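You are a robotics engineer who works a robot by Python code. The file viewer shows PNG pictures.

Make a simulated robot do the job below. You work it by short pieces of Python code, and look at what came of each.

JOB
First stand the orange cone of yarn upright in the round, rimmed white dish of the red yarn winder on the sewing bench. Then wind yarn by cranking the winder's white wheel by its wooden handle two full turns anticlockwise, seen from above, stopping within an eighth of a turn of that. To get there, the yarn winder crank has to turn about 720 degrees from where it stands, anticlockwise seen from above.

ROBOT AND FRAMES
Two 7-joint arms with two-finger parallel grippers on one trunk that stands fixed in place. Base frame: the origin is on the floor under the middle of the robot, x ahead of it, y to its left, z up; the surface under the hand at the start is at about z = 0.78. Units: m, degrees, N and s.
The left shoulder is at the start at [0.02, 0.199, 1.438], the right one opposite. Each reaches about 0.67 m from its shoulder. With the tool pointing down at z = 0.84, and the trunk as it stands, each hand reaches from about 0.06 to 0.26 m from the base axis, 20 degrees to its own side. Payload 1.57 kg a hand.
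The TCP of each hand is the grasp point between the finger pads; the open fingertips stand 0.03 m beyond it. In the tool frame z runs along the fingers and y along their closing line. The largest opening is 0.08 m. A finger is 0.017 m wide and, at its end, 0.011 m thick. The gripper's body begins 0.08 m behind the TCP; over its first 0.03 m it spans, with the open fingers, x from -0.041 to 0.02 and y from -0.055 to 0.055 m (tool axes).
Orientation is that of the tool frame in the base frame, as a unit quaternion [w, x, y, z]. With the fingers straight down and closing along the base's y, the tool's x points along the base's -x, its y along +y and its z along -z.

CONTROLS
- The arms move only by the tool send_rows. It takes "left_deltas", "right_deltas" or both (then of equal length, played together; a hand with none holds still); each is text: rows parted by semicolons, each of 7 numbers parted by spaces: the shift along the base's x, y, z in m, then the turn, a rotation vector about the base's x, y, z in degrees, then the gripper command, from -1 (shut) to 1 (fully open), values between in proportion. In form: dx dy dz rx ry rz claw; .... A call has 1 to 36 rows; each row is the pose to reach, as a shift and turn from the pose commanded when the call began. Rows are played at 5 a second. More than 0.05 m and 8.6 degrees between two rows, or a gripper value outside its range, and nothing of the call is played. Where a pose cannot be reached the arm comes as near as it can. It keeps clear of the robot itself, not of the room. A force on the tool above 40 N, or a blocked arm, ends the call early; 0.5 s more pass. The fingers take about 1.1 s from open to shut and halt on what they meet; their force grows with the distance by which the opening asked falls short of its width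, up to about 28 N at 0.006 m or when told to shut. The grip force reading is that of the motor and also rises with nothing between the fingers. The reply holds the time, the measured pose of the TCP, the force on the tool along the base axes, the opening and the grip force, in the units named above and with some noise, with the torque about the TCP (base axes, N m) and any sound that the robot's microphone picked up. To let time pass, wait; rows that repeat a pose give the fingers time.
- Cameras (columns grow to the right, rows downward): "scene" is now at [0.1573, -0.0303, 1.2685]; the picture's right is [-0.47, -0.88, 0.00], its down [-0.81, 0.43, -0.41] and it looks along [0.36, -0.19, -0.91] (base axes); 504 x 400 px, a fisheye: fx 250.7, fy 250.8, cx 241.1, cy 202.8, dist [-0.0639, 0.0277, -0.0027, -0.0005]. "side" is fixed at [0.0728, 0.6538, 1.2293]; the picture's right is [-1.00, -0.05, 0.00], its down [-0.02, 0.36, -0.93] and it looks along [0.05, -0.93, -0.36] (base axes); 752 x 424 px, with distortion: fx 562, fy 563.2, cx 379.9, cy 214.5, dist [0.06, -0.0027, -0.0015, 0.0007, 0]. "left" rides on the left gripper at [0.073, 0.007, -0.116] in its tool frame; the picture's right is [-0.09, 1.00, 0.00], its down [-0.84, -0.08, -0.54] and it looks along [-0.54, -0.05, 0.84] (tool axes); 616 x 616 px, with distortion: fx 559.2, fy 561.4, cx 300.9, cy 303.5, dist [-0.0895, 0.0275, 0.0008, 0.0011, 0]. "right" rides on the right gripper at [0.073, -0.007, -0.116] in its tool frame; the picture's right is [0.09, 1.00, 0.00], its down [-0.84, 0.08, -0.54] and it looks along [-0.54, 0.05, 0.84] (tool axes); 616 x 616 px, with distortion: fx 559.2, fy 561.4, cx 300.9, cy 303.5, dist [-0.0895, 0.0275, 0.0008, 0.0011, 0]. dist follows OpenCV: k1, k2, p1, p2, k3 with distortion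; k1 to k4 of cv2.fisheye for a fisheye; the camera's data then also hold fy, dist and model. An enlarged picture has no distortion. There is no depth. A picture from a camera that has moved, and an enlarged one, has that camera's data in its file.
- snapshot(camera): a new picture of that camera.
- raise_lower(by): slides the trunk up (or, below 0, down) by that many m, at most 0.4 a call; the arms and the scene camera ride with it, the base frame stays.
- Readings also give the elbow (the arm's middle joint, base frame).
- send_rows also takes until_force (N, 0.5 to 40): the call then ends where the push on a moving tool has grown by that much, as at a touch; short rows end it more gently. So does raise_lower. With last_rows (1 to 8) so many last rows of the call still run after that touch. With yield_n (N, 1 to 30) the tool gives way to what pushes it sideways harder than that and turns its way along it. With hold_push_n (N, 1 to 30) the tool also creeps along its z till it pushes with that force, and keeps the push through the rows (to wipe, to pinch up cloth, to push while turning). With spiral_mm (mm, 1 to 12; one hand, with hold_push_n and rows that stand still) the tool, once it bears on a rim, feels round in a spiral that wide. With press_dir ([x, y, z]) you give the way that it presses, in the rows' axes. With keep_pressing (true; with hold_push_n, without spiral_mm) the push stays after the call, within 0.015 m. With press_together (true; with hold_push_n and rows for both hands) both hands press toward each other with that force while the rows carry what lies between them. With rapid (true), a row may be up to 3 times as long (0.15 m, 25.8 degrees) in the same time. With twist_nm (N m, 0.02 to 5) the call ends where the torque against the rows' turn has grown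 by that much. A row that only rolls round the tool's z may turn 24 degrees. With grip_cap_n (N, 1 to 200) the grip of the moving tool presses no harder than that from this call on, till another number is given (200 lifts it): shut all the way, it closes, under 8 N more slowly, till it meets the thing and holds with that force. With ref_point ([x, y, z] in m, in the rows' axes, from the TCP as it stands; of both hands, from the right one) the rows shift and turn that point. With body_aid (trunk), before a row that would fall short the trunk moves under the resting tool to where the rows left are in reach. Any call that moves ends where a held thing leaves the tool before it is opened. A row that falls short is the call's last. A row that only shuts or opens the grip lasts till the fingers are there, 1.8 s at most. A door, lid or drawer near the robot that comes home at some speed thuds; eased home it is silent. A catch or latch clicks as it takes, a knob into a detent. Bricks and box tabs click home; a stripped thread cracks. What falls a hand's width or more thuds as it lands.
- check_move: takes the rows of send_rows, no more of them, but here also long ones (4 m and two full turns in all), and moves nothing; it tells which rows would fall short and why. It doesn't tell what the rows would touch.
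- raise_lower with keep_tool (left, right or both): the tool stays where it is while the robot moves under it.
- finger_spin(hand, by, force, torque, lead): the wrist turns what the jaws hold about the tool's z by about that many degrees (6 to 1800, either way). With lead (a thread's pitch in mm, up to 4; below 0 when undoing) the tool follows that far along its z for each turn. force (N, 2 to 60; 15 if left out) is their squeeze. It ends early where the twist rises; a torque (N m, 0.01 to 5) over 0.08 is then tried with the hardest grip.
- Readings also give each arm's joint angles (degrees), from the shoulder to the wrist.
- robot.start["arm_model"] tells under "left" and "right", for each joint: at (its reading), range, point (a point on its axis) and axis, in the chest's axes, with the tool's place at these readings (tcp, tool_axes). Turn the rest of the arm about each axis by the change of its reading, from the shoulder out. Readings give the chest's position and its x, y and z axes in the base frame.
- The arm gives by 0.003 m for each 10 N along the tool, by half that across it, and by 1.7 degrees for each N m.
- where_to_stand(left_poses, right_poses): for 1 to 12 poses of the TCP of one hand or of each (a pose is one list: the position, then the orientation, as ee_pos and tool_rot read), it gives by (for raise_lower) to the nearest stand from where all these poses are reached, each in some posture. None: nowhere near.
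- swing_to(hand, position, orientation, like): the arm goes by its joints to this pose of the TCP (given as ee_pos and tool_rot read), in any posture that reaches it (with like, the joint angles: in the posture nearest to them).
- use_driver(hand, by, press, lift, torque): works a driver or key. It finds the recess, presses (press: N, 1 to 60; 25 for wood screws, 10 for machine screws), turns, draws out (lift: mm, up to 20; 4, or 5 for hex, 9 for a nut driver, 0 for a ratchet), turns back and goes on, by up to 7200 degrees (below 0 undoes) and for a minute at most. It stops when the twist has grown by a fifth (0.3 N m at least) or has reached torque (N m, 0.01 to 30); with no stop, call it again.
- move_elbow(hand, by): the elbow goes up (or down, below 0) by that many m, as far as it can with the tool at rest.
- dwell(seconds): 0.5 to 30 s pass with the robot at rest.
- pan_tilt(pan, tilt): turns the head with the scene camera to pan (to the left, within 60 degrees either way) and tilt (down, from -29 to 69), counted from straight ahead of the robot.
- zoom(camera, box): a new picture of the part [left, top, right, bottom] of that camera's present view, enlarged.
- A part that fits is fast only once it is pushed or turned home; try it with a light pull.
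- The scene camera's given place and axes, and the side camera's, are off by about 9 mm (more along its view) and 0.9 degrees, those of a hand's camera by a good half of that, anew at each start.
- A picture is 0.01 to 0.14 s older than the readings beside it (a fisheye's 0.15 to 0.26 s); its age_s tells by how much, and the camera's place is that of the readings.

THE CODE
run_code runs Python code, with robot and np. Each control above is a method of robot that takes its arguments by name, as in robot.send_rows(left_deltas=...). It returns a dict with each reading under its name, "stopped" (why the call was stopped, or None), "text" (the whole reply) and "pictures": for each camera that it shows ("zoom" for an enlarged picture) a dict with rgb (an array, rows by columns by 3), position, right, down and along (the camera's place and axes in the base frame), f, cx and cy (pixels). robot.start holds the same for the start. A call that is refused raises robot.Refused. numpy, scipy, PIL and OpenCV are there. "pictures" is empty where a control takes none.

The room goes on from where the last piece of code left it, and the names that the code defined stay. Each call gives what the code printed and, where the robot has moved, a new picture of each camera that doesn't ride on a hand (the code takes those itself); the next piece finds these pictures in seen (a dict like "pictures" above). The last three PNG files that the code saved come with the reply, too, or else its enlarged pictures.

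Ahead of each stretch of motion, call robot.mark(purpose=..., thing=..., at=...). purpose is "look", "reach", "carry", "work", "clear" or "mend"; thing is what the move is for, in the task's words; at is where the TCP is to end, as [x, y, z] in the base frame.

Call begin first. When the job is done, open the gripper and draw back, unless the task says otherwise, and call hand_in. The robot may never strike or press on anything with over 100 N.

Request:
begin()

```text
The code runs in /workdir/runs/start0.
time: 0.0
left_ee_pos: [0.237, 0.0435, 1.0595]
left_tool_rot: [0.0, 0.0, 1.0, 0.0]
left_wrist_force: [0.5, -0.6, 0.6]
left_wrist_torque: [-0.03, 0.04, -0.02]
left_width: 0.08
left_grasp_force: 0.1
left_joint angles: [4.0, -6.4, -33.1, 107.0, -3.4, -113.8, 32.1]
left_elbow: [0.0566, 0.1583, 1.2043]
right_ee_pos: [0.2717, -0.2183, 1.0427]
right_tool_rot: [-0.001, 0.0, 1.0, 0.0]
right_wrist_force: [0.4, -0.5, 0.4]
right_wrist_torque: [0.04, 0.01, -0.01]
right_width: 0.0801
right_grasp_force: 0.0
right_joint angles: [14.5, 40.8, -36.0, 107.9, 41.3, -93.7, 38.7]
right_elbow: [0.0855, -0.3418, 1.2582]
trunk travel left (down, up): [-0.813, 0.427]
chest position: [-0.0001, 0.0002, 1.4387]
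chest axes: [[1.0, 0.0, 0.0], [0.0, 1.0, 0.0], [0.0, 0.0, 1.0]]
head pan, tilt: [-27.8, 65.8]
at 0 s; pictures: scene, side
```

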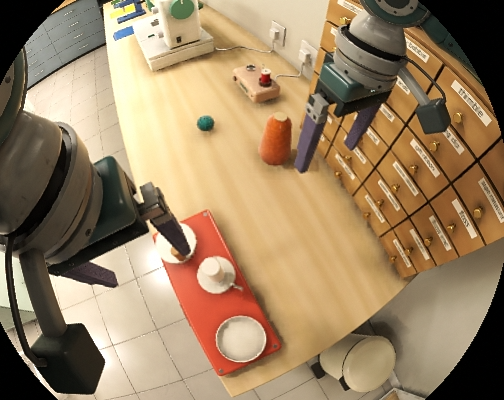

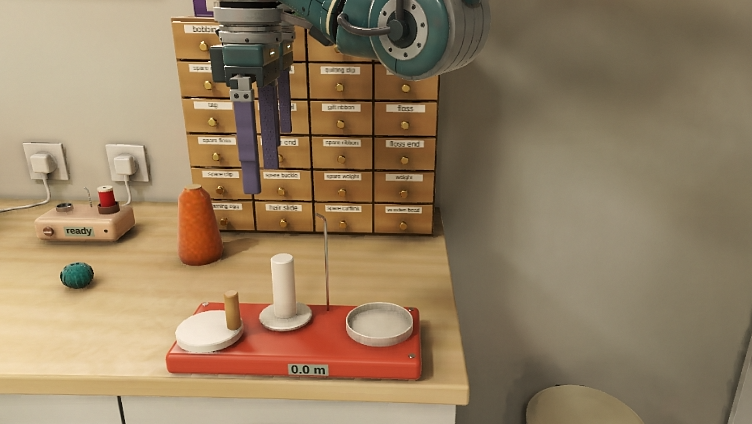

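```python
import numpy as np, cv2, json
from PIL import Image
print(robot.start.keys())
print(robot.start['arm_model'])
for k,v in robot.start['pictures'].items():
    print(k,{a:b for a,b in v.items() if a!='rgb'})
P={}
for c in ['left','right']:
    r=robot.snapshot(camera=c)
    p=r['pictures'][c]; P[c]=p
    print(c,{a:b for a,b in p.items() if a!='rgb'})
    Image.fromarray(p['rgb']).save(c+'0.png')
r=robot.zoom(camera='side',box=[150,170,450,400])
p=r['pictures']['zoom'];P['sz']=p
print({a:b for a,b in p.items() if a!='rgb'},p['rgb'].shape)
Image.fromarray(p['rgb']).save('sz.png')
```

```text
dict_keys(['stopped', 'text', 'time', 'left_ee_pos', 'left_tool_rot', 'left_wrist_force', 'left_wrist_torque', 'left_width', 'left_grasp_force', 'left_joint angles', 'left_elbow', 'right_ee_pos', 'right_tool_rot', 'right_wrist_force', 'right_wrist_torque', 'right_width', 'right_grasp_force', 'right_joint angles', 'right_elbow', 'trunk travel left (down, up)', 'chest position', 'chest axes', 'head pan, tilt', 'pictures', 'arm_model'])
{'left': {'at': [4.01, -6.38, -33.11, 107.0, -3.43, -113.81, 32.13], 'range': [[-66.0, 170.0], [-23.0, 147.0], [-147.0, 147.0], [2.0, 144.0], [-164.0, 164.0], [-115.0, 115.0], [-172.0, 172.0]], 'point': [[0.02, 0.1378, 0.0], [0.02, 0.1989, 0.0], [0.025, 0.191, -0.0711], [0.0584, 0.1581, -0.234], [0.1213, 0.1168, -0.2294], [0.2376, 0.0437, -0.1688], [0.2376, 0.0437, -0.2238]], 'axis': [[0.0, -1.0, 0.0], [0.9976, 0.0, 0.0699], [-0.0695, 0.1112, 0.9914], [-0.5514, -0.8324, 0.0547], [-0.7747, 0.4866, -0.4038], [-0.5319, -0.8468, -0.0001], [-0.0001, 0.0, 1.0]], 'slides': [False, False, False, False, False, False, False], 'tcp': [0.2376, 0.0437, -0.3788], 'tool_axes': [[-1.0, 0.0001, -0.0001], [0.0001, 1.0, 0.0], [0.0001, 0.0, -1.0]]}, 'right': {'at':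 [14.52, 40.75, -35.99, 107.92, 41.26, -93.74, 38.72], 'range': [[-66.0, 170.0], [-23.0, 147.0], [-147.0, 147.0], [2.0, 144.0], [-164.0, 164.0], [-115.0, 115.0], [-172.0, 172.0]], 'point': [[0.02, -0.1378, 0.0], [0.02, -0.1989, 0.0], [0.0336, -0.2458, -0.0526], [0.0885, -0.3434, -0.1798], [0.1553, -0.312, -0.1949], [0.2722, -0.2182, -0.1851], [0.2722, -0.2183, -0.2401]], 'axis': [[0.0, -1.0, 0.0], [-0.9681, 0.0, -0.2507], [0.1899, -0.6528, -0.7333], [0.4365, -0.6129, 0.6586], [0.7784, 0.6244, 0.0652], [0.6257, -0.7801, 0.0008], [0.0005, -0.0007, -1.0]], 'slides': [False, False, False, False, False, False, False], 'tcp': [0.2723, -0.2184, -0.3951], 'tool_axes': [[-1.0, -0.0002, -0.0005], [-0.0002, 1.0, -0.0007], [0.0005, -0.0007, -1.0]]}}
scene {'position': array([ 0.1573, -0.0303,  1.2685]), 'right': array([-0.4668, -0.8844,  0.    ]), 'down': array([-0.8069,  0.4259, -0.4093]), 'along': array([ 0.3619, -0.191 , -0.9124]), 'f': 250.7, 'cx': 241.1, 'cy': 202.8, 'fy': 250.8, 'dist': array([-0.0639,  0.0277, -0.0027, -0.0005]), 'model': 'fisheye', 'age_s': 0.259}
right {'position': array([ 0.1994, -0.2244,  1.1594]), 'right': array([-0.0919,  0.9957, -0.0012]), 'down': array([0.8369, 0.078 , 0.5418]), 'along': array([ 0.5396,  0.0487, -0.8405]), 'f': 559.2, 'cx': 300.9, 'cy': 303.5, 'fy': 561.4, 'dist': array([-0.0895,  0.0275,  0.0008,  0.0011,  0.    ]), 'model': 'radial', 'age_s': 0.027}
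left {'position': array([0.1653, 0.051 , 1.1755]), 'right': array([9.140e-02, 9.958e-01, 4.000e-04]), 'down': array([ 0.8364, -0.077 ,  0.5428]), 'along': array([ 0.5405, -0.0492, -0.8398]), 'f': 559.2, 'cx': 300.9, 'cy': 303.5, 'fy': 561.4, 'dist': array([-0.0895,  0.0275,  0.0008,  0.0011,  0.    ]), 'model': 'radial', 'age_s': 0.022}
side {'position': array([0.0728, 0.6538, 1.2293]), 'right': array([-0.9987, -0.0503,  0.    ]), 'down': array([-0.0183,  0.3642, -0.9311]), 'along': array([ 0.0468, -0.9299, -0.3647]), 'f': 562.0, 'cx': 379.9, 'cy': 214.5, 'fy': 563.2, 'dist': array([ 0.06  , -0.0027, -0.0015,  0.0007,  0.    ]), 'model': 'radial', 'age_s': 0.025}
left {'position': array([0.1653, 0.051 , 1.1755]), 'right': array([9.140e-02, 9.958e-01, 4.000e-04]), 'down': array([ 0.8364, -0.077 ,  0.5428]), 'along': array([ 0.5405, -0.0492, -0.8398]), 'f': 559.2, 'cx': 300.9, 'cy': 303.5, 'fy': 561.4, 'dist': array([-0.0895,  0.0275,  0.0008,  0.0011,  0.    ]), 'model': 'radial', 'age_s': 0.022}
right {'position': array([ 0.1994, -0.2244,  1.1594]), 'right': array([-0.0919,  0.9957, -0.0012]), 'down': array([0.8369, 0.078 , 0.5418]), 'along': array([ 0.5396,  0.0487, -0.8405]), 'f': 559.2, 'cx': 300.9, 'cy': 303.5, 'fy': 561.4, 'dist': array([-0.0895,  0.0275,  0.0008,  0.0011,  0.    ]), 'model': 'radial', 'age_s': 0.027}
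{'position': array([0.0728, 0.6538, 1.2293]), 'right': array([-0.9987, -0.0503,  0.    ]), 'down': array([-0.0183,  0.3642, -0.9311]), 'along': array([ 0.0468, -0.9299, -0.3647]), 'f': 1035.1, 'cx': 521.2, 'cy': 81.6, 'age_s': 0.025} (421, 752, 3)
at 0 s; pictures: left0.png, right0.png, sz.png
```

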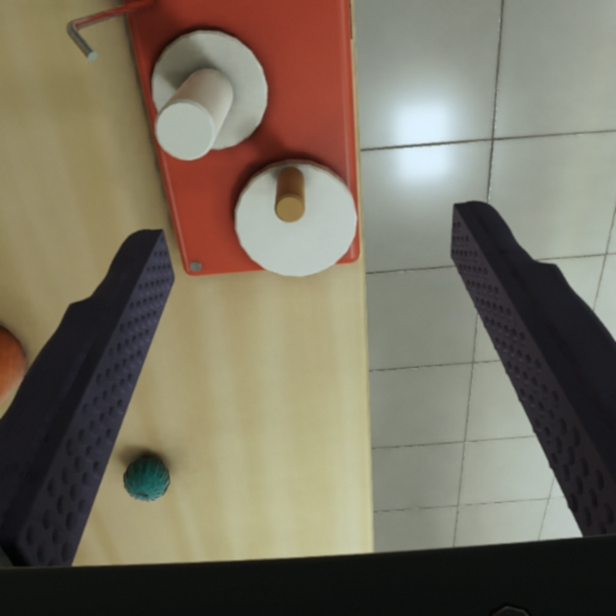

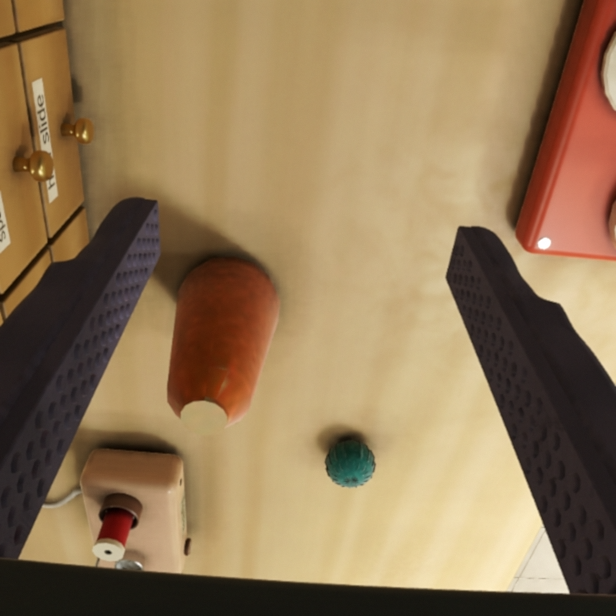

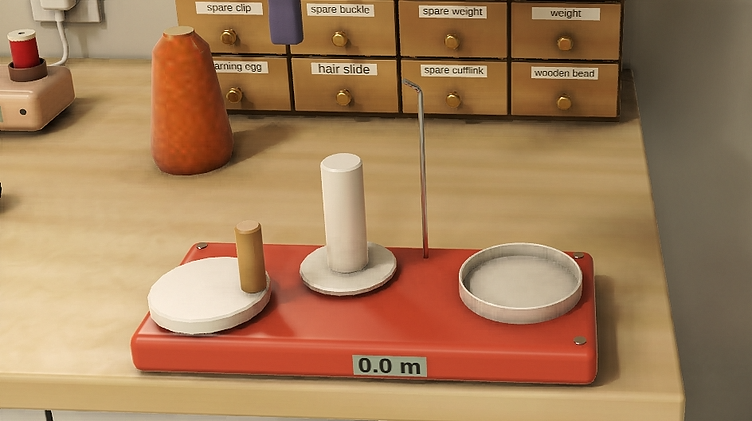

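```python
P['scene']=robot.start['pictures']['scene'];P['side']=robot.start['pictures']['side']
def ray(p,u,v):
    K=np.array([[p['f'],0,p['cx']],[0,p.get('fy',p['f']),p['cy']],[0,0,1.]])
    pt=np.array([[[u,v]]],float)
    if 'dist' in p and p.get('model')=='fisheye':
        x,y=cv2.fisheye.undistortPoints(pt,K,np.array(p['dist'],float))[0,0]
    elif 'dist' in p:
        x,y=cv2.undistortPoints(pt,K,np.array(p['dist'],float))[0,0]
    else:
        x,y=(u-p['cx'])/p['f'],(v-p['cy'])/p.get('fy',p['f'])
    d=np.array(p['right'])*x+np.array(p['down'])*y+np.array(p['along'])
    return np.array(p['position']),d/np.linalg.norm(d)
def atz(p,u,v,z):
    o,d=ray(p,u,v);return o+d*(z-o[2])/d[2]
def tri(*obs):
    A=np.zeros((3,3));b=np.zeros(3);R=[]
    for p,u,v in obs:
        o,d=ray(p,u,v);M=np.eye(3)-np.outer(d,d);A+=M;b+=M@o;R.append((o,M))
    x=np.linalg.solve(A,b)
    return x.round(4),[round(float(np.linalg.norm(M@(x-o))),4) for o,M in R]
def proj(p,X):
    X=np.atleast_2d(X)-np.array(p['position'])
    c=np.stack([X@p['right'],X@p['down'],X@p['along']],1)
    K=np.array([[p['f'],0,p['cx']],[0,p.get('fy',p['f']),p['cy']],[0,0,1.]])
    if p.get('model')=='fisheye':
        return cv2.fisheye.projectPoints(c[:,None,:],np.zeros(3),np.zeros(3),K,np.array(p['dist'],float))[0][:,0]
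    return cv2.projectPoints(c,np.zeros(3),np.zeros(3),K,np.array(p.get('dist',np.zeros(5)),float))[0][:,0]
def zm(cam,box,name):
    p=robot.zoom(camera=cam,box=box)['pictures']['zoom'];P[name]=p
    Image.fromarray(p['rgb']).save(name+'.png');print(name,p['rgb'].shape,p['f'],p['cx'],p['cy']);return p
print('handle top',tri((P['sz'],248,226),(P['left'],290,208)))
print('spindle top',tri((P['sz'],341,161),(P['left'],185,130),(P['scene'],210,267)))
print('cone top',tri((P['sz'],178,31),(P['right'],203,417),(P['scene'],280,116.5)))
print('screw',tri((P['sz'],202,245),(P['right'],544,242),(P['left'],195,267),(P['scene'],207,213.5)))
print('ball',tri((P['side'],77,275),(P['right'],350,462),(P['left'],147,478),(P['scene'],205,123)))
print('guide tip',tri((P['sz'],405,81),(P['left'],93,56)))
zm('scene',[145,200,295,390],'cz')
zm('side',[150,170,290,280],'cone_s')
zm('side',[325,280,445,360],'dish_s')
```

```text
handle top (array([0.2933, 0.0331, 0.8747]), [0.0002, 0.0002])
spindle top (array([ 0.235 , -0.0152,  0.9016]), [0.0023, 0.0026, 0.0037])
cone top (array([ 0.4392, -0.2614,  0.9132]), [0.0063, 0.0036, 0.0097])
screw (array([ 0.3552, -0.0466,  0.8139]), [0.0051, 0.0056, 0.0035, 0.0109])
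ball (array([ 0.5969, -0.1456,  0.8005]), [0.0064, 0.0048, 0.0034, 0.0136])
guide tip (array([ 0.1899, -0.0272,  0.961 ]), [0.0001, 0.0001])
cz (504, 504, 3) 474.1 312.0 5.5
cone_s (421, 752, 3) 2157.0 985.5 170.0
dish_s (421, 752, 3) 2972.2 349.1 -345.3
at 0 s; pictures: cz.png, cone_s.png, dish_s.png
```

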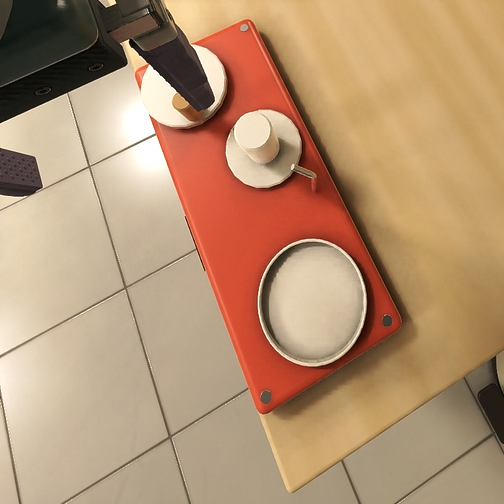

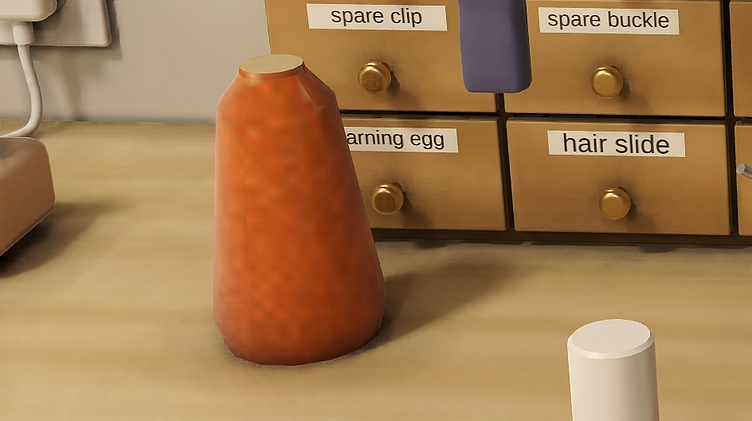

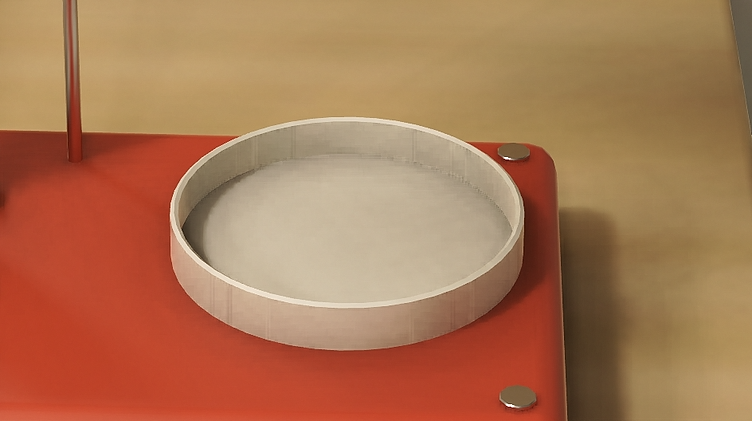

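```python
zm('scene',[220,50,360,190],'cz2')
zm('scene',[140,195,240,295],'cz3')
zm('side',[160,245,340,360],'sz2')
```

```text
cz2 (504, 504, 3) 667.6 75.5 538.2
cz3 (504, 504, 3) 1109.2 508.7 38.3
sz2 (421, 752, 3) 2065.8 850.0 -111.5
at 0 s; pictures: cz2.png, cz3.png, sz2.png
```

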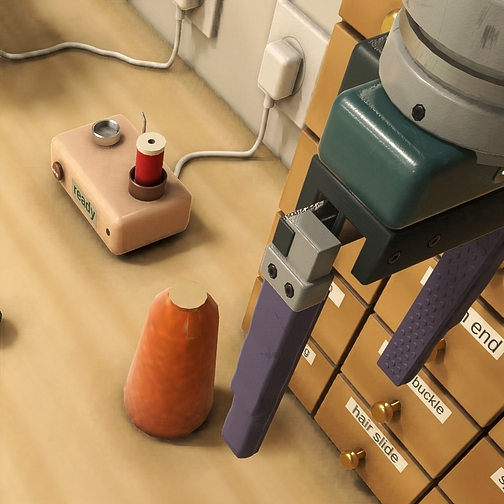

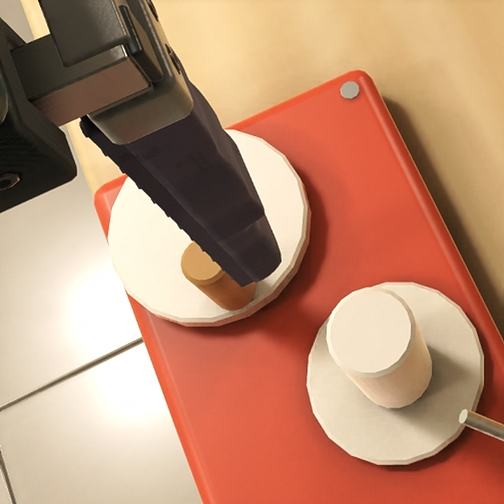

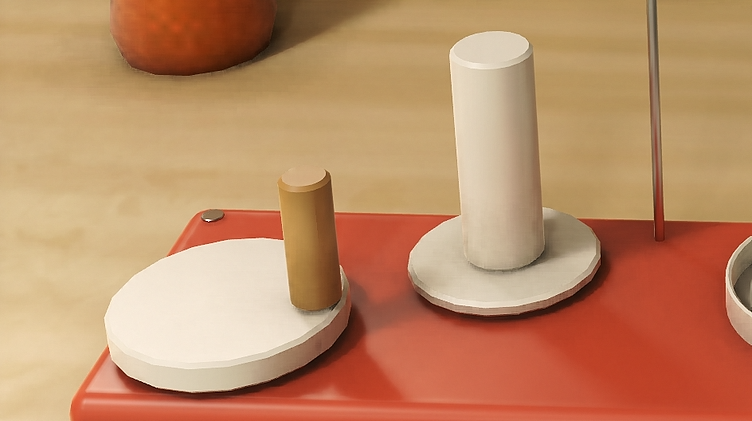

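```python
zm('left',[140,20,400,280],'lz')
zm('right',[130,240,390,500],'rz')
zm('side',[190,110,370,230],'sz3')
```

```text
lz (616, 616, 3) 1285.7 382.3 669.7
rz (616, 616, 3) 1302.6 406.0 150.1
sz3 (421, 752, 3) 1979.4 725.7 366.0
at 0 s; pictures: lz.png, rz.png, sz3.png
```

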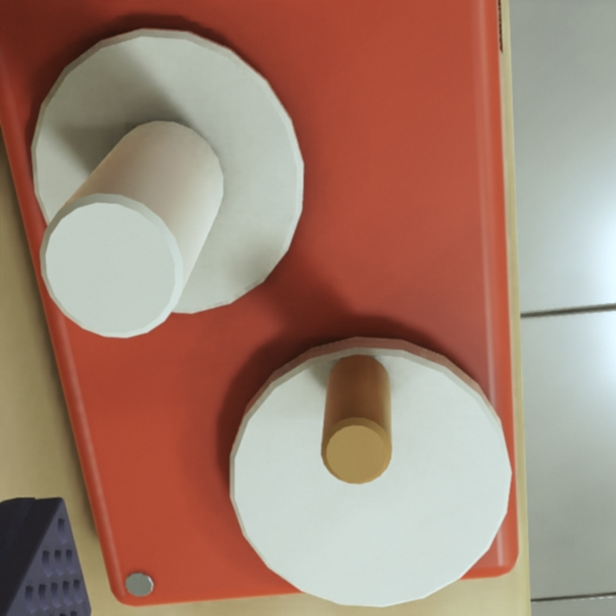

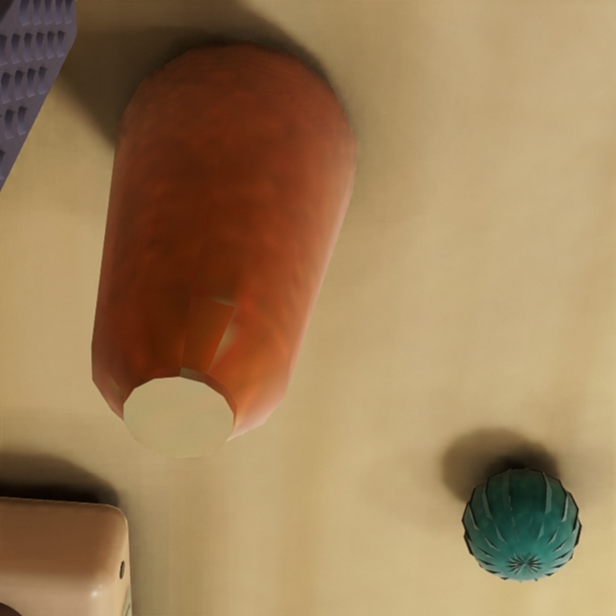

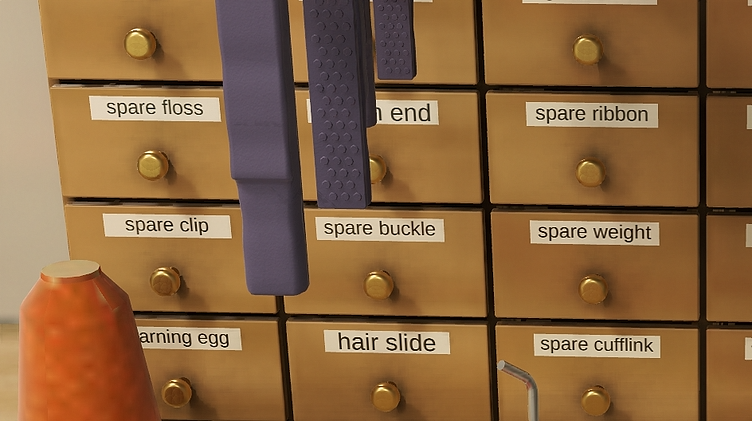

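```python
from scipy.optimize import least_squares
from scipy.spatial.transform import Rotation as Rot
camof={'scene':'scene','cz':'scene','cz2':'scene','cz3':'scene','side':'side','sz':'side','sz2':'side','sz3':'side','cone_s':'side','dish_s':'side','left':'left','lz':'left','right':'right','rz':'right'}
obs={
'handle':[('sz2',303.5,177),('lz',356,453.5),('cz3',203,261)],
'spindle':[('sz2',491,47),('lz',109.5,267.5),('cz3',369.5,329)],
'cone':[('cone_s',271.5,63.5),('rz',178.5,417),('cz2',188,294)],
'scrA':[('sz2',212,214.5),('lz',138.5,585),('cz3',349.5,90),('right',544,242.5)],
'scrB':[('dish_s',513.5,150),('cz',387.5,320.5)],
'scrC':[('dish_s',518,396),('cz',265.5,397)],
'ball':[('side',77,275.5),('rz',521.5,524),('left',147,478),('scene',205.3,123)],
'guide':[('sz3',501,365.5),('left',93,56.5),('cz3',463,416)],
'spool':[('sz',21,34),('right',108,551),('cz2',151,141)],
'knob1':[('cone_s',615,204),('right',89,131),('cz2',346,461)],
'knob2':[('cone_s',607,82),('right',47,166),('cz2',380,412)],
'f1':[('sz3',273,295)],'f2':[('sz3',340,209),('left',168.5,253.5)],'f3':[('sz3',395,79),('cz2',388,374),('right',159,227)],
'f4':[('left',452,230)],'f5':[('right',452.5,251.5)],'f6':[('cz2',231,446)],
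}
known={'f1':[0.237,0.0945,1.0295],'f2':[0.237,0.0035,1.0295],'f3':[0.2717,-0.2583,1.0127],'f4':[0.237,0.0835,1.0295],'f5':[0.2717,-0.1783,1.0127],'f6':[0.2717,-0.1673,1.0127]}
for k,X in known.items():
    for n,u,v in obs[k]: print(k,n,(u,v),proj(P[n],X).round(1))
cams=['scene','side','left','right']
def corr(p,c):
    q=dict(p);B=np.stack([p['right'],p['down'],p['along']],1)
    B2=B@Rot.from_rotvec(c[3:]).as_matrix()
    q['position']=np.array(p['position'])+B@c[:3];q['right'],q['down'],q['along']=B2.T
    return q
def BA(obs,known,verbose=True):
    names=list(obs)
    X0=[np.array(known[k]) if k in known else tri(*[(P[n],u,v) for n,u,v in obs[k]])[0] for k in names]
    def res(x,pr=False):
        C={c:x[6*i:6*i+6] for i,c in enumerate(cams)};X=x[24:].reshape(-1,3);r=[]
        for c in cams:
            s=1 if c in('scene','side') else .55
            r+=list(C[c]/(s*np.array([.005,.005,.008,.009,.009,.009])))
        for k,Xk in zip(names,X):
            if k in known: r+=list((Xk-known[k])/.001)
            for n,u,v in obs[k]:
                p=P[n];e=proj(corr(p,C[camof[n]]),Xk)[0]-[u,v]
                sg=1.0*max(1,p['f']/1500)*(3 if k[0]=='f' or k.startswith('knob') else 1)
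                r+=list(e/sg)
                if pr: print('  ',k,n,e.round(1))
        return np.array(r)
    s=least_squares(res,np.r_[np.zeros(24),np.ravel(X0)],x_scale=.01)
    if verbose: res(s.x,True)
    cov=np.linalg.inv(s.jac.T@s.jac);sd=np.sqrt(np.diag(cov))
    C={c:s.x[6*i:6*i+6] for i,c in enumerate(cams)}
    X=dict(zip(names,s.x[24:].reshape(-1,3)))
    for c in cams: print(c,(C[c][:3]*1000).round(1),np.degrees(C[c][3:]).round(2))
    for i,k in enumerate(names): print(k,X[k].round(4),sd[24+3*i:27+3*i].round(4))
    return C,X
C,X=BA(obs,known)
Q={n:corr(P[n],C[camof[n]]) for n in camof}
```

```text
f1 sz3 (273, 295) [[278.  297.9]]
f2 sz3 (340, 209) [[346.5 210.6]]
f2 left (168.5, 253.5) [[162.5 250.3]]
f3 sz3 (395, 79) [[402.8  82.4]]
f3 cz2 (388, 374) [[386.4 360.5]]
f3 right (159, 227) [[162.  228.6]]
f4 left (452, 230) [[436.1 227.5]]
f5 right (452.5, 251.5) [[434.2 251.4]]
f6 cz2 (231, 446) [[225.8 436.3]]
   handle sz2 [-0.2 -0.4]
   handle lz [ 0.3 -0.6]
   handle cz3 [ 0.1 -0.8]
   spindle sz2 [0.  0.2]
   spindle lz [0.1 1.1]
   spindle cz3 [0.8 1.6]
   cone cone_s [0.2 0.3]
   cone rz [ 0.1 -0.1]
   cone cz2 [ 0.  -0.5]
   scrA sz2 [ 0.2 -0.3]
   scrA lz [ 0.  -0.8]
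   scrA cz3 [-0.5 -0.7]
   scrA right [-0.3  0.5]
   scrB dish_s [ 0.4 -0.1]
   scrB cz [-0.2 -0.2]
   scrC dish_s [-0.1  0. ]
   scrC cz [0. 0.]
   ball side [-0.4 -0.1]
   ball rz [ 0.1 -0.4]
   ball left [-0.2  0.8]
   ball scene [-0.1  0.2]
   guide sz3 [-0.4  0.2]
   guide left [-0.4 -0.5]
   guide cz3 [-0.3 -0.2]
   spool sz [0.2 0.2]
   spool right [-0.3  0.5]
   spool cz2 [-0.2  0.4]
   knob1 cone_s [-0.3  0.1]
   knob1 right [ 0.2 -0.5]
   knob1 cz2 [ 0.1 -0.6]
   knob2 cone_s [-0.3 -0.5]
   knob2 right [-0.4 -0.2]
   knob2 cz2 [-0.6  0.4]
   f1 sz3 [-0.3  1.2]
   f2 sz3 [ 0.6 -0.6]
   f2 left [0.3 0. ]
   f3 sz3 [ 0.7 -0.5]
   f3 cz2 [ 0.1 -0.2]
   f3 right [1.4 0.2]
   f4 left [-2.1  0.4]
   f5 right [-1.2 -0.1]
   f6 cz2 [-0.3  0.4]
scene [ -0.6   1.5 -10.2] [ 0.77 -0.65 -0.45]
side [-3.9 -0.9  7.1] [-0.1   0.36  0.06]
left [-2.6 -0.7  2.4] [ 0.18  0.05 -0.11]
right [-1.4 -0.6  8.7] [ 0.07 -0.3   0.03]
handle [0.2922 0.0305 0.8745] [0.0009 0.001  0.0015]
spindle [ 0.2346 -0.0147  0.9033] [0.0008 0.0009 0.0014]
cone [ 0.4397 -0.2626  0.9147] [0.0016 0.0013 0.0017]
scrA [ 0.357  -0.047   0.8124] [0.0012 0.001  0.0018]
scrB [ 0.0629 -0.0474  0.812 ] [0.0014 0.0014 0.0022]
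scrC [0.0628 0.0634 0.8122] [0.0015 0.0014 0.0021]
ball [ 0.5982 -0.1466  0.8007] [0.0027 0.0014 0.0026]
guide [ 0.1899 -0.0296  0.9595] [0.0008 0.0009 0.0013]
spool [ 0.6433 -0.3528  0.8771] [0.0033 0.0025 0.0026]
knob1 [ 0.3074 -0.3483  0.8134] [0.002  0.0029 0.0037]
knob2 [ 0.3074 -0.349   0.8785] [0.0019 0.0028 0.0033]
f1 [0.2369 0.0944 1.0297] [0.0008 0.001  0.0009]
f2 [0.2371 0.0034 1.0294] [0.0008 0.0008 0.0009]
f3 [ 0.2717 -0.2588  1.0127] [0.0008 0.0008 0.0009]
f4 [0.2368 0.0843 1.0296] [0.0008 0.0009 0.001 ]
f5 [ 0.2716 -0.1778  1.0128] [0.0008 0.0008 0.0009]
f6 [ 0.2717 -0.1674  1.0128] [0.0009 0.0009 0.001 ]
at 0 s; pictures: none, as the robot has not moved
```

```python
def circfit(sets,z0,fixz=False):
    def res(x):
        r=[]
        for n,pts in sets:
            for u,v in pts:
                r.append(np.linalg.norm(atz(Q[n],u,v,z0 if fixz else x[2])[:2]-x[:2])-x[3])
        return np.array(r)
    m=np.mean([atz(Q[n],u,v,z0) for n,pts in sets for u,v in pts],0)
    s=least_squares(res,[m[0],m[1],z0,.04]);return s.x.round(4),np.abs(s.fun).max().round(4)
print('dish',circfit([('dish_s',[(170,209),(347,117),(524,208),(350,308),(230,283),(470,281),(240,136),(460,139)]),('cz',[(257.5,302),(313,238),(368.5,303),(313,367)])],.83))
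print('wheel',circfit([('lz',[(230,475),(511,477),(375,606),(362,348),(286,583),(467,573),(267,388),(457,379)]),('sz2',[(105,316),(255,238),(348,285),(205,367),(292,350),(150,361)]),('cz3',[(106,240),(308,217),(236,129),(200,322)])],.83))
print('handle base', [atz(Q['lz'],358,384,z).round(4) for z in (.825,.83)], [atz(Q['sz2'],316,297,z).round(4) for z in (.825,.83)])
def overlay(n,circles,name):
    im=Q[n]['rgb'].copy();t=np.linspace(0,2*np.pi,60)
    for x,y,z,r in circles:
        pts=proj(Q[n],np.stack([x+r*np.cos(t),y+r*np.sin(t),z+0*t],1))
        cv2.polylines(im,[(pts*16).astype(np.int32)],True,(0,0,255),1,cv2.LINE_AA,4)
    Image.fromarray(im).save(name)
cx,cy=X['cone'][:2]
cs=[(cx,cy,.9147,.0145),(cx,cy,.900,.0255),(cx,cy,.795,.04),(cx,cy,.78,.035)]
overlay('cone_s',cs,'o1.png');overlay('rz',cs,'o2.png')
hx,hy=X['handle'][:2]
overlay('sz2',[(hx,hy,.873,.009),(hx,hy,.826,.009)],'o3.png')
```

```text
dish (array([ 0.1054, -0.    ,  0.8225,  0.0449]), np.float64(0.0008))
wheel (array([0.324 , 0.0304, 0.824 , 0.0416]), np.float64(0.0018))
handle base [array([0.2925, 0.0302, 0.825 ]), array([0.2906, 0.0304, 0.83  ])] [array([0.2929, 0.0287, 0.825 ]), array([0.2902, 0.0364, 0.83  ])]
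at 0 s; pictures: o1.png, o2.png, o3.png
```

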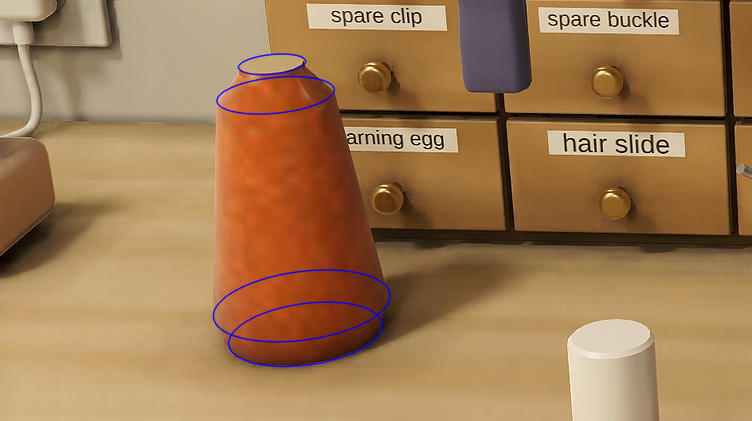

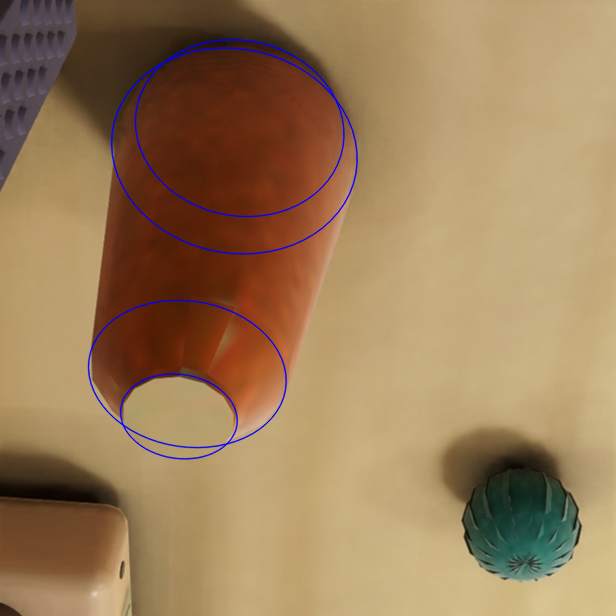

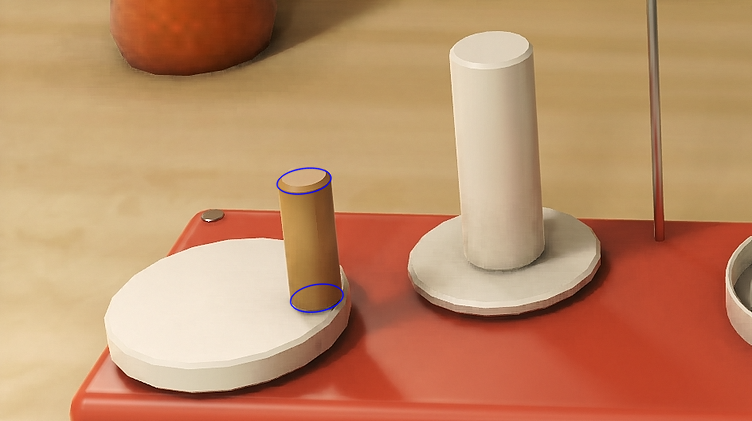

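```python
def aty(p,u,v,y):
    o,d=ray(p,u,v);return (o+d*(y-o[1])/d[1]).round(3)
for uv in [(172,19),(436,235),(441,78),(192,16)]: print(uv,aty(Q['side'],*uv,-.367))
dn=[0,0,1,0]
print(robot.where_to_stand(right_poses=[[.4397,-.2626,.893]+dn])['text'])
print(robot.where_to_stand(right_poses=[[.1054,0,.92]+dn,[.1054,0,1.0]+dn])['text'])
print(robot.where_to_stand(right_poses=[[.4397,-.2626,.893]+dn,[.1054,0,.92]+dn,[.1054,0,1.0]+dn])['text'])
circ=[[.324+.032*np.cos(a),.0304+.032*np.sin(a),.865]+dn for a in np.arange(8)*np.pi/4]
print(robot.where_to_stand(left_poses=circ)['text'])
print(robot.where_to_stand(right_poses=circ)['text'])
r=robot.check_move(right_deltas="0.168 -0.044 0.05 0 0 0 1",left_deltas="0.08 0.1 0.04 0 0 0 1")
print(r)
zm('side',[150,0,550,225],'top')
```

```text
(172, 19) [ 0.478 -0.367  1.18 ]
(436, 235) [ 0.011 -0.367  0.787]
(441, 78) [ 0.014 -0.367  1.087]
(192, 16) [ 0.443 -0.367  1.185]
by: -0.3
by: 0.0
by: None
by: -0.3
by: -0.4
{'stopped': None, 'text': 'every row is in reach', 'every row is in reach': '', 'pictures': {}}
top (421, 752, 3) 1062.8 431.5 400.5
at 0 s; pictures: scene, side, top.png
```

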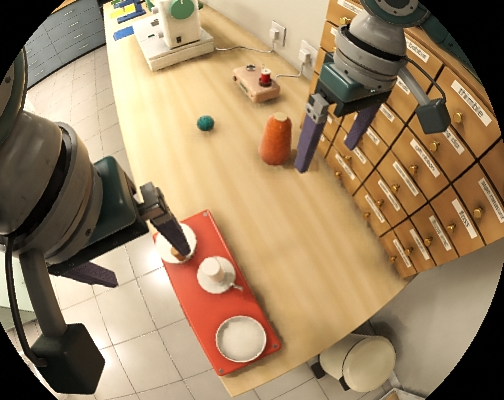

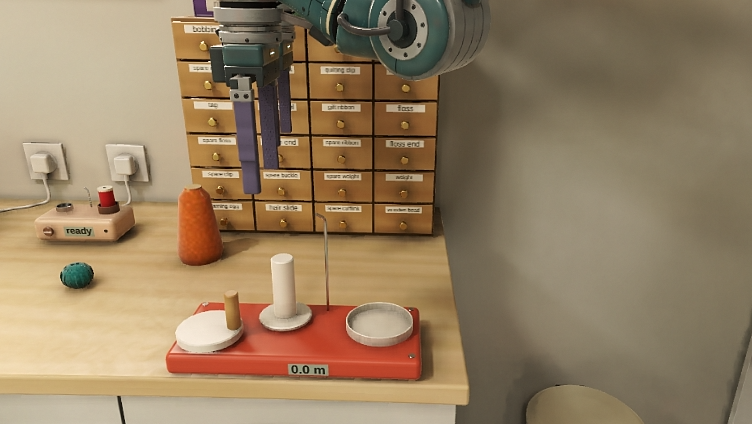

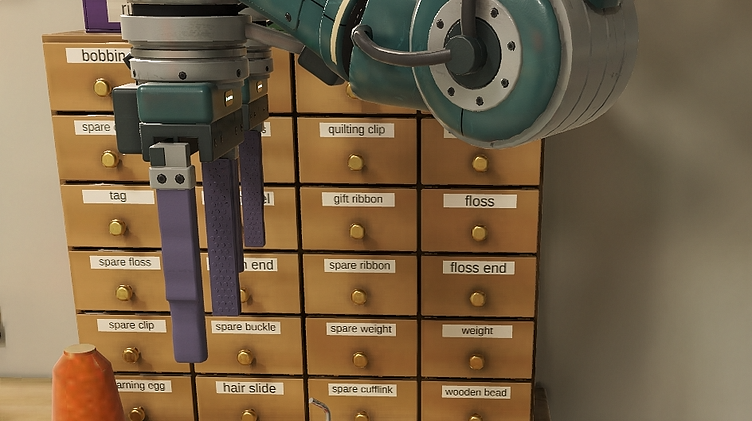

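```python
AM=robot.start['arm_model']
def fk(h,q):
    m=AM[h];R=np.eye(3);t=np.zeros(3);pts=[]
    for i in range(7):
        p=np.array(m['point'][i]);a=np.array(m['axis'][i]);a=a/np.linalg.norm(a)
        pts.append(R@p+t)
        Ri=Rot.from_rotvec(a*np.radians(q[i]-m['at'][i])).as_matrix()
        t=t+R@(p-Ri@p);R=R@Ri
    return R@np.array(m['tcp'])+t,R@np.array(m['tool_axes']).T,np.array(pts)
RD=np.diag([-1.,1,-1])
def ik(h,pos,R,cz,q0,w=1e-4,qref=None):
    lo,hi=np.array(AM[h]['range']).T;q0=np.clip(q0,lo+.01,hi-.01);qref=q0 if qref is None else np.array(qref)
    def res(q):
        p,Rq,_=fk(h,q)
        return np.r_[(p+[0,0,cz]-pos)*10,Rot.from_matrix(Rq@R.T).as_rotvec()*2,w*(q-qref)]
    s=least_squares(res,q0,bounds=(lo,hi))
    return s.x,np.linalg.norm(s.fun[:3])/10,fk(h,s.x)[2]+[0,0,cz]
for e in (2,10,20,30,40,50,60):
    q=np.array(AM['right']['at']);q[3]=e;pts=fk('right',q)[2];print(e,np.linalg.norm(pts[5]-pts[1]).round(4))
for tilt in (0,10,20,30):
  for by in (-.08,-.12,-.16,-.2,-.24):
    R=Rot.from_euler('y',-tilt,degrees=True).as_matrix()@RD
    q,e,pts=ik('right',np.array([.4397,-.2626,.893]),R,1.4387+by,AM['right']['at'])
    print('R',tilt,by,q.round(0),round(e,4),pts[3].round(3))
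for by in (-.1,-.14,-.18,-.22):
  for p in ([.352,.015,.865],[.296,.046,.865]):
    q,e,pts=ik('left',np.array(p),RD,1.4387+by,AM['left']['at'])
    print('L',by,q.round(0),round(e,4),pts[3].round(3))
```

```text
2 0.4609
10 0.4628
20 0.4621
30 0.4579
40 0.4503
50 0.4392
60 0.4247
R 0 -0.08 [ 52.  10. -29.  13.  32. -59.  -4.] 0.0188 [ 0.221 -0.23   1.231]
R 0 -0.12 [ 57.  11. -36.  13.  38. -66.  -4.] 0.0071 [ 0.231 -0.231  1.208]
R 0 -0.16 [ 57.  16. -39.  27.  41. -78.   1.] 0.0 [ 0.227 -0.251  1.168]
R 0 -0.2 [ 55.  22. -38.  45.  43. -89.   8.] 0.0 [ 0.219 -0.274  1.126]
R 0 -0.24 [ 57.  25. -37.  53.  44. -97.  11.] 0.0 [ 0.219 -0.286  1.094]
R 10 -0.08 [ 51.  12. -37.  13.  41. -51.  -5.] 0.0025 [ 0.217 -0.232  1.224]
R 10 -0.12 [ 44.  22. -39.  44.  40. -67.   8.] 0.0 [ 0.192 -0.274  1.168]
R 10 -0.16 [ 43.  27. -37.  58.  40. -77.  13.] 0.0 [ 0.185 -0.293  1.132]
R 10 -0.2 [ 44.  30. -36.  67.  42. -85.  16.] 0.0 [ 0.185 -0.305  1.1  ]
R 10 -0.24 [ 47.  32. -35.  73.  44. -93.  18.] 0.0 [ 0.189 -0.313  1.071]
R 20 -0.08 [ 35.  23. -39.  46.  37. -50.  11.] 0.0 [ 0.167 -0.277  1.185]
R 20 -0.12 [ 33.  29. -38.  62.  36. -61.  17.] 0.0 [ 0.157 -0.3    1.148]
R 20 -0.16 [ 33.  33. -36.  73.  37. -69.  20.] 0.0 [ 0.153 -0.315  1.116]
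R 20 -0.2 [ 35.  35. -34.  81.  39. -78.  22.] 0.0 [ 0.155 -0.326  1.085]
R 20 -0.24 [ 38.  37. -32.  87.  41. -85.  23.] 0.0 [ 0.16  -0.333  1.056]
R 30 -0.08 [ 27.  28. -40.  58.  30. -41.  21.] 0.0 [ 0.137 -0.295  1.172]
R 30 -0.12 [ 25.  33. -37.  72.  29. -51.  24.] 0.0 [ 0.128 -0.315  1.137]
R 30 -0.16 [ 25.  36. -35.  83.  30. -60.  26.] 0.0 [ 0.125 -0.329  1.105]
R 30 -0.2 [ 26.  39. -32.  91.  33. -68.  27.] 0.0 [ 0.126 -0.339  1.075]
R 30 -0.24 [ 29.  41. -30.  97.  36. -75.  28.] 0.0 [ 0.131 -0.347  1.045]
L -0.1 [ 42. -20. -25.  20.   4. -66.  30.] 0.0001 [0.186 0.108 1.19 ]
L -0.1 [ 16.  -8. -28.  68.   1. -85.  29.] 0.0 [0.106 0.153 1.119]
L -0.14 [ 33. -16. -26.  49.   2. -85.  30.] 0.0 [0.163 0.123 1.121]
L -0.14 [ 15.  -8. -28.  80.   0. -96.  29.] 0.0 [0.102 0.154 1.077]
L -0.18 [ 31. -15. -26.  62.   2. -96.  30.] 0.0 [0.159 0.125 1.077]
L -0.18 [  15.   -8.  -28.   89.    0. -106.   29.] 0.0 [0.104 0.153 1.038]
L -0.22 [  32.  -16.  -25.   71.    1. -106.   30.] 0.0 [0.161 0.124 1.039]
L -0.22 [  14.  -17.  -21.   96.  -11. -115.   20.] 0.0 [0.099 0.121 1.005]
at 0 s; pictures: none, as the robot has not moved
```

```python
S=robot.start
def ease(n):
    t=np.arange(1,n+1)/n;return (1-np.cos(np.pi*t))/2
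def rows(D,g):
    D=np.atleast_2d(D)
    if D.shape[1]==3: D=np.c_[D,np.zeros_like(D)]
    g=np.broadcast_to(g,(len(D),))
    return '; '.join(' '.join(f'{x:.5f}' for x in list(d)+[gg]) for d,gg in zip(D,g))
def line(h,to,n):
    return np.outer(ease(n),np.array(to)-np.array(S[h+'_ee_pos']))
def snap(c,name):
    p=robot.snapshot(camera=c)['pictures'][c];P[name]=p;camof[name]=c;Q[name]=corr(p,C[c]);Image.fromarray(p['rgb']).save(name+'.png');return Q[name]
def zq(c,box,name):
    p=zm(c,box,name);camof[name]=c;Q[name]=corr(p,C[c]);return Q[name]
rd=rows(line('right',[.4397,-.2626,1.063],9),1);ld=rows(line('left',[.292,.16,1.085],9),1)
print(robot.check_move(right_deltas=rd,left_deltas=ld)['text'])
robot.mark(purpose='reach',thing='orange cone of yarn',at=[.4397,-.2626,.893])
S=robot.send_rows(right_deltas=rd,left_deltas=ld);print(S['text'])
snap('right','r1');overlay('r1',cs,'r1.png');snap('left','l1')
```

```text
every row is in reach
time: 3.4
left_ee_pos: [0.2947, 0.1591, 1.0858]
left_tool_rot: [0.0, 0.0, 1.0, 0.0]
left_wrist_force: [1.1, 0.1, 0.5]
left_wrist_torque: [0.03, 0.01, 0.0]
left_width: 0.08
left_grasp_force: 0.2
left_joint angles: [43.6, 41.4, -65.9, 108.6, 55.6, -91.4, 59.3]
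left_elbow: [0.1606, 0.3401, 1.3049]
right_ee_pos: [0.4398, -0.2621, 1.0636]
right_tool_rot: [-0.001, -0.001, 1.0, 0.0]
right_wrist_force: [-0.6, 0.1, 0.1]
right_wrist_torque: [-0.01, -0.01, -0.02]
right_width: 0.0801
right_grasp_force: 0.0
right_joint angles: [56.1, 18.3, -39.0, 33.1, 41.8, -81.3, 3.6]
right_elbow: [0.2196, -0.2601, 1.3258]
left joints allow a turn about the tool's z of: [240.0, -140.0]
right joints allow a turn about the tool's z of: [180.0, -180.0]
trunk travel left (down, up): [-0.813, 0.427]
chest position: [-0.0001, 0.0002, 1.4391]
chest axes: [[1.0, 0.0, 0.0], [0.0, 1.0, 0.0], [0.0, 0.0, 1.0]]
head pan, tilt: [-27.8, 65.8]
at 3 s; pictures: scene, side, r1.png, l1.png
```

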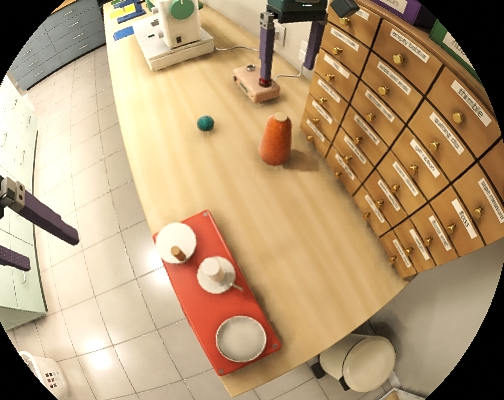

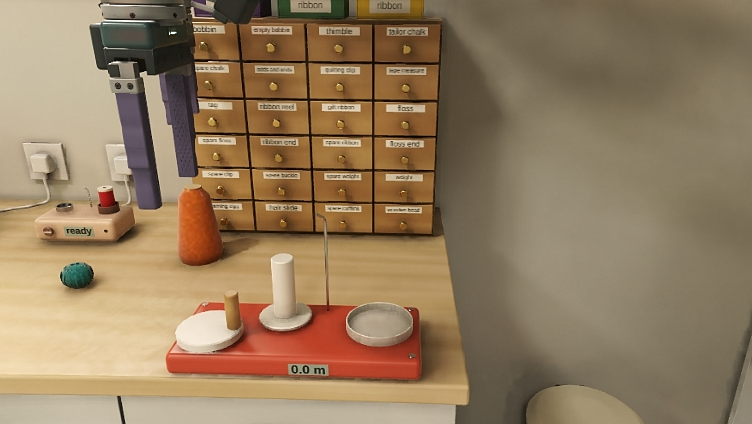

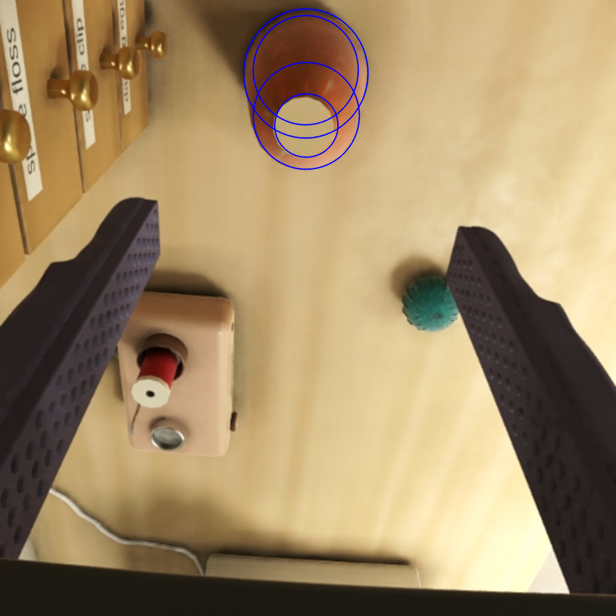

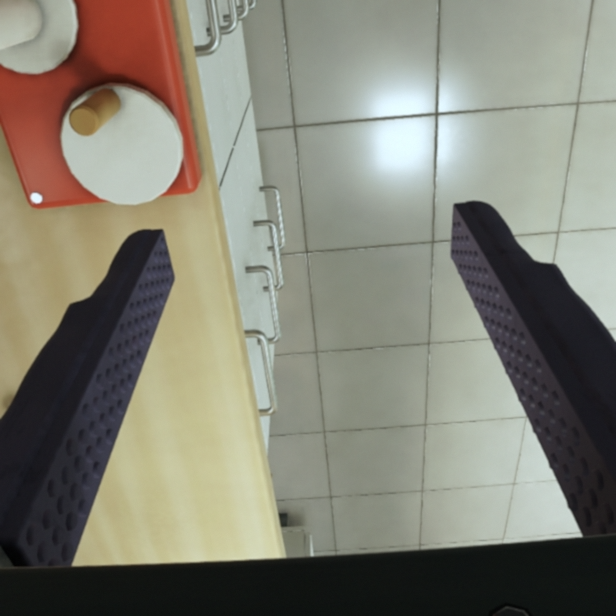

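```python
zq('scene',[140,195,240,295],'cz4')
zq('scene',[200,300,290,380],'cz5')
zq('left',[20,60,220,260],'lz1')
S=robot.raise_lower(by=-0.17);print(S['text'])
snap('right','r2');overlay('r2',cs,'r2.png')
```

```text
cz4 (504, 504, 3) 1109.2 508.7 38.3
cz5 (504, 504, 3) 1022.7 230.8 -422.2
lz1 (616, 616, 3) 1631.0 852.6 739.4
time: 6.1
left_ee_pos: [0.2923, 0.1599, 0.9164]
left_tool_rot: [0.0, 0.0, 1.0, 0.0]
left_wrist_force: [-0.9, 0.1, -0.4]
left_wrist_torque: [0.04, 0.02, 0.01]
left_width: 0.08
left_grasp_force: 0.1
left_joint angles: [43.8, 41.6, -66.2, 109.0, 55.8, -91.5, 59.7]
left_elbow: [0.1635, 0.339, 1.1324]
right_ee_pos: [0.4404, -0.2626, 0.8943]
right_tool_rot: [-0.001, 0.0, 1.0, 0.0]
right_wrist_force: [0.3, -0.4, -0.4]
right_wrist_torque: [0.02, 0.02, 0.0]
right_width: 0.0801
right_grasp_force: 0.1
right_joint angles: [55.8, 18.6, -38.8, 34.1, 41.6, -81.8, 4.0]
right_elbow: [0.2229, -0.2595, 1.1551]
trunk travel left (down, up): [-0.643, 0.597]
chest position: [0.0002, -0.0, 1.2682]
chest axes: [[1.0, 0.0, 0.0], [0.0, 1.0, 0.0], [0.0, 0.0, 1.0]]
head pan, tilt: [-27.8, 65.8]
at 6 s; pictures: scene, side, cz5.png, lz1.png, r2.png
```

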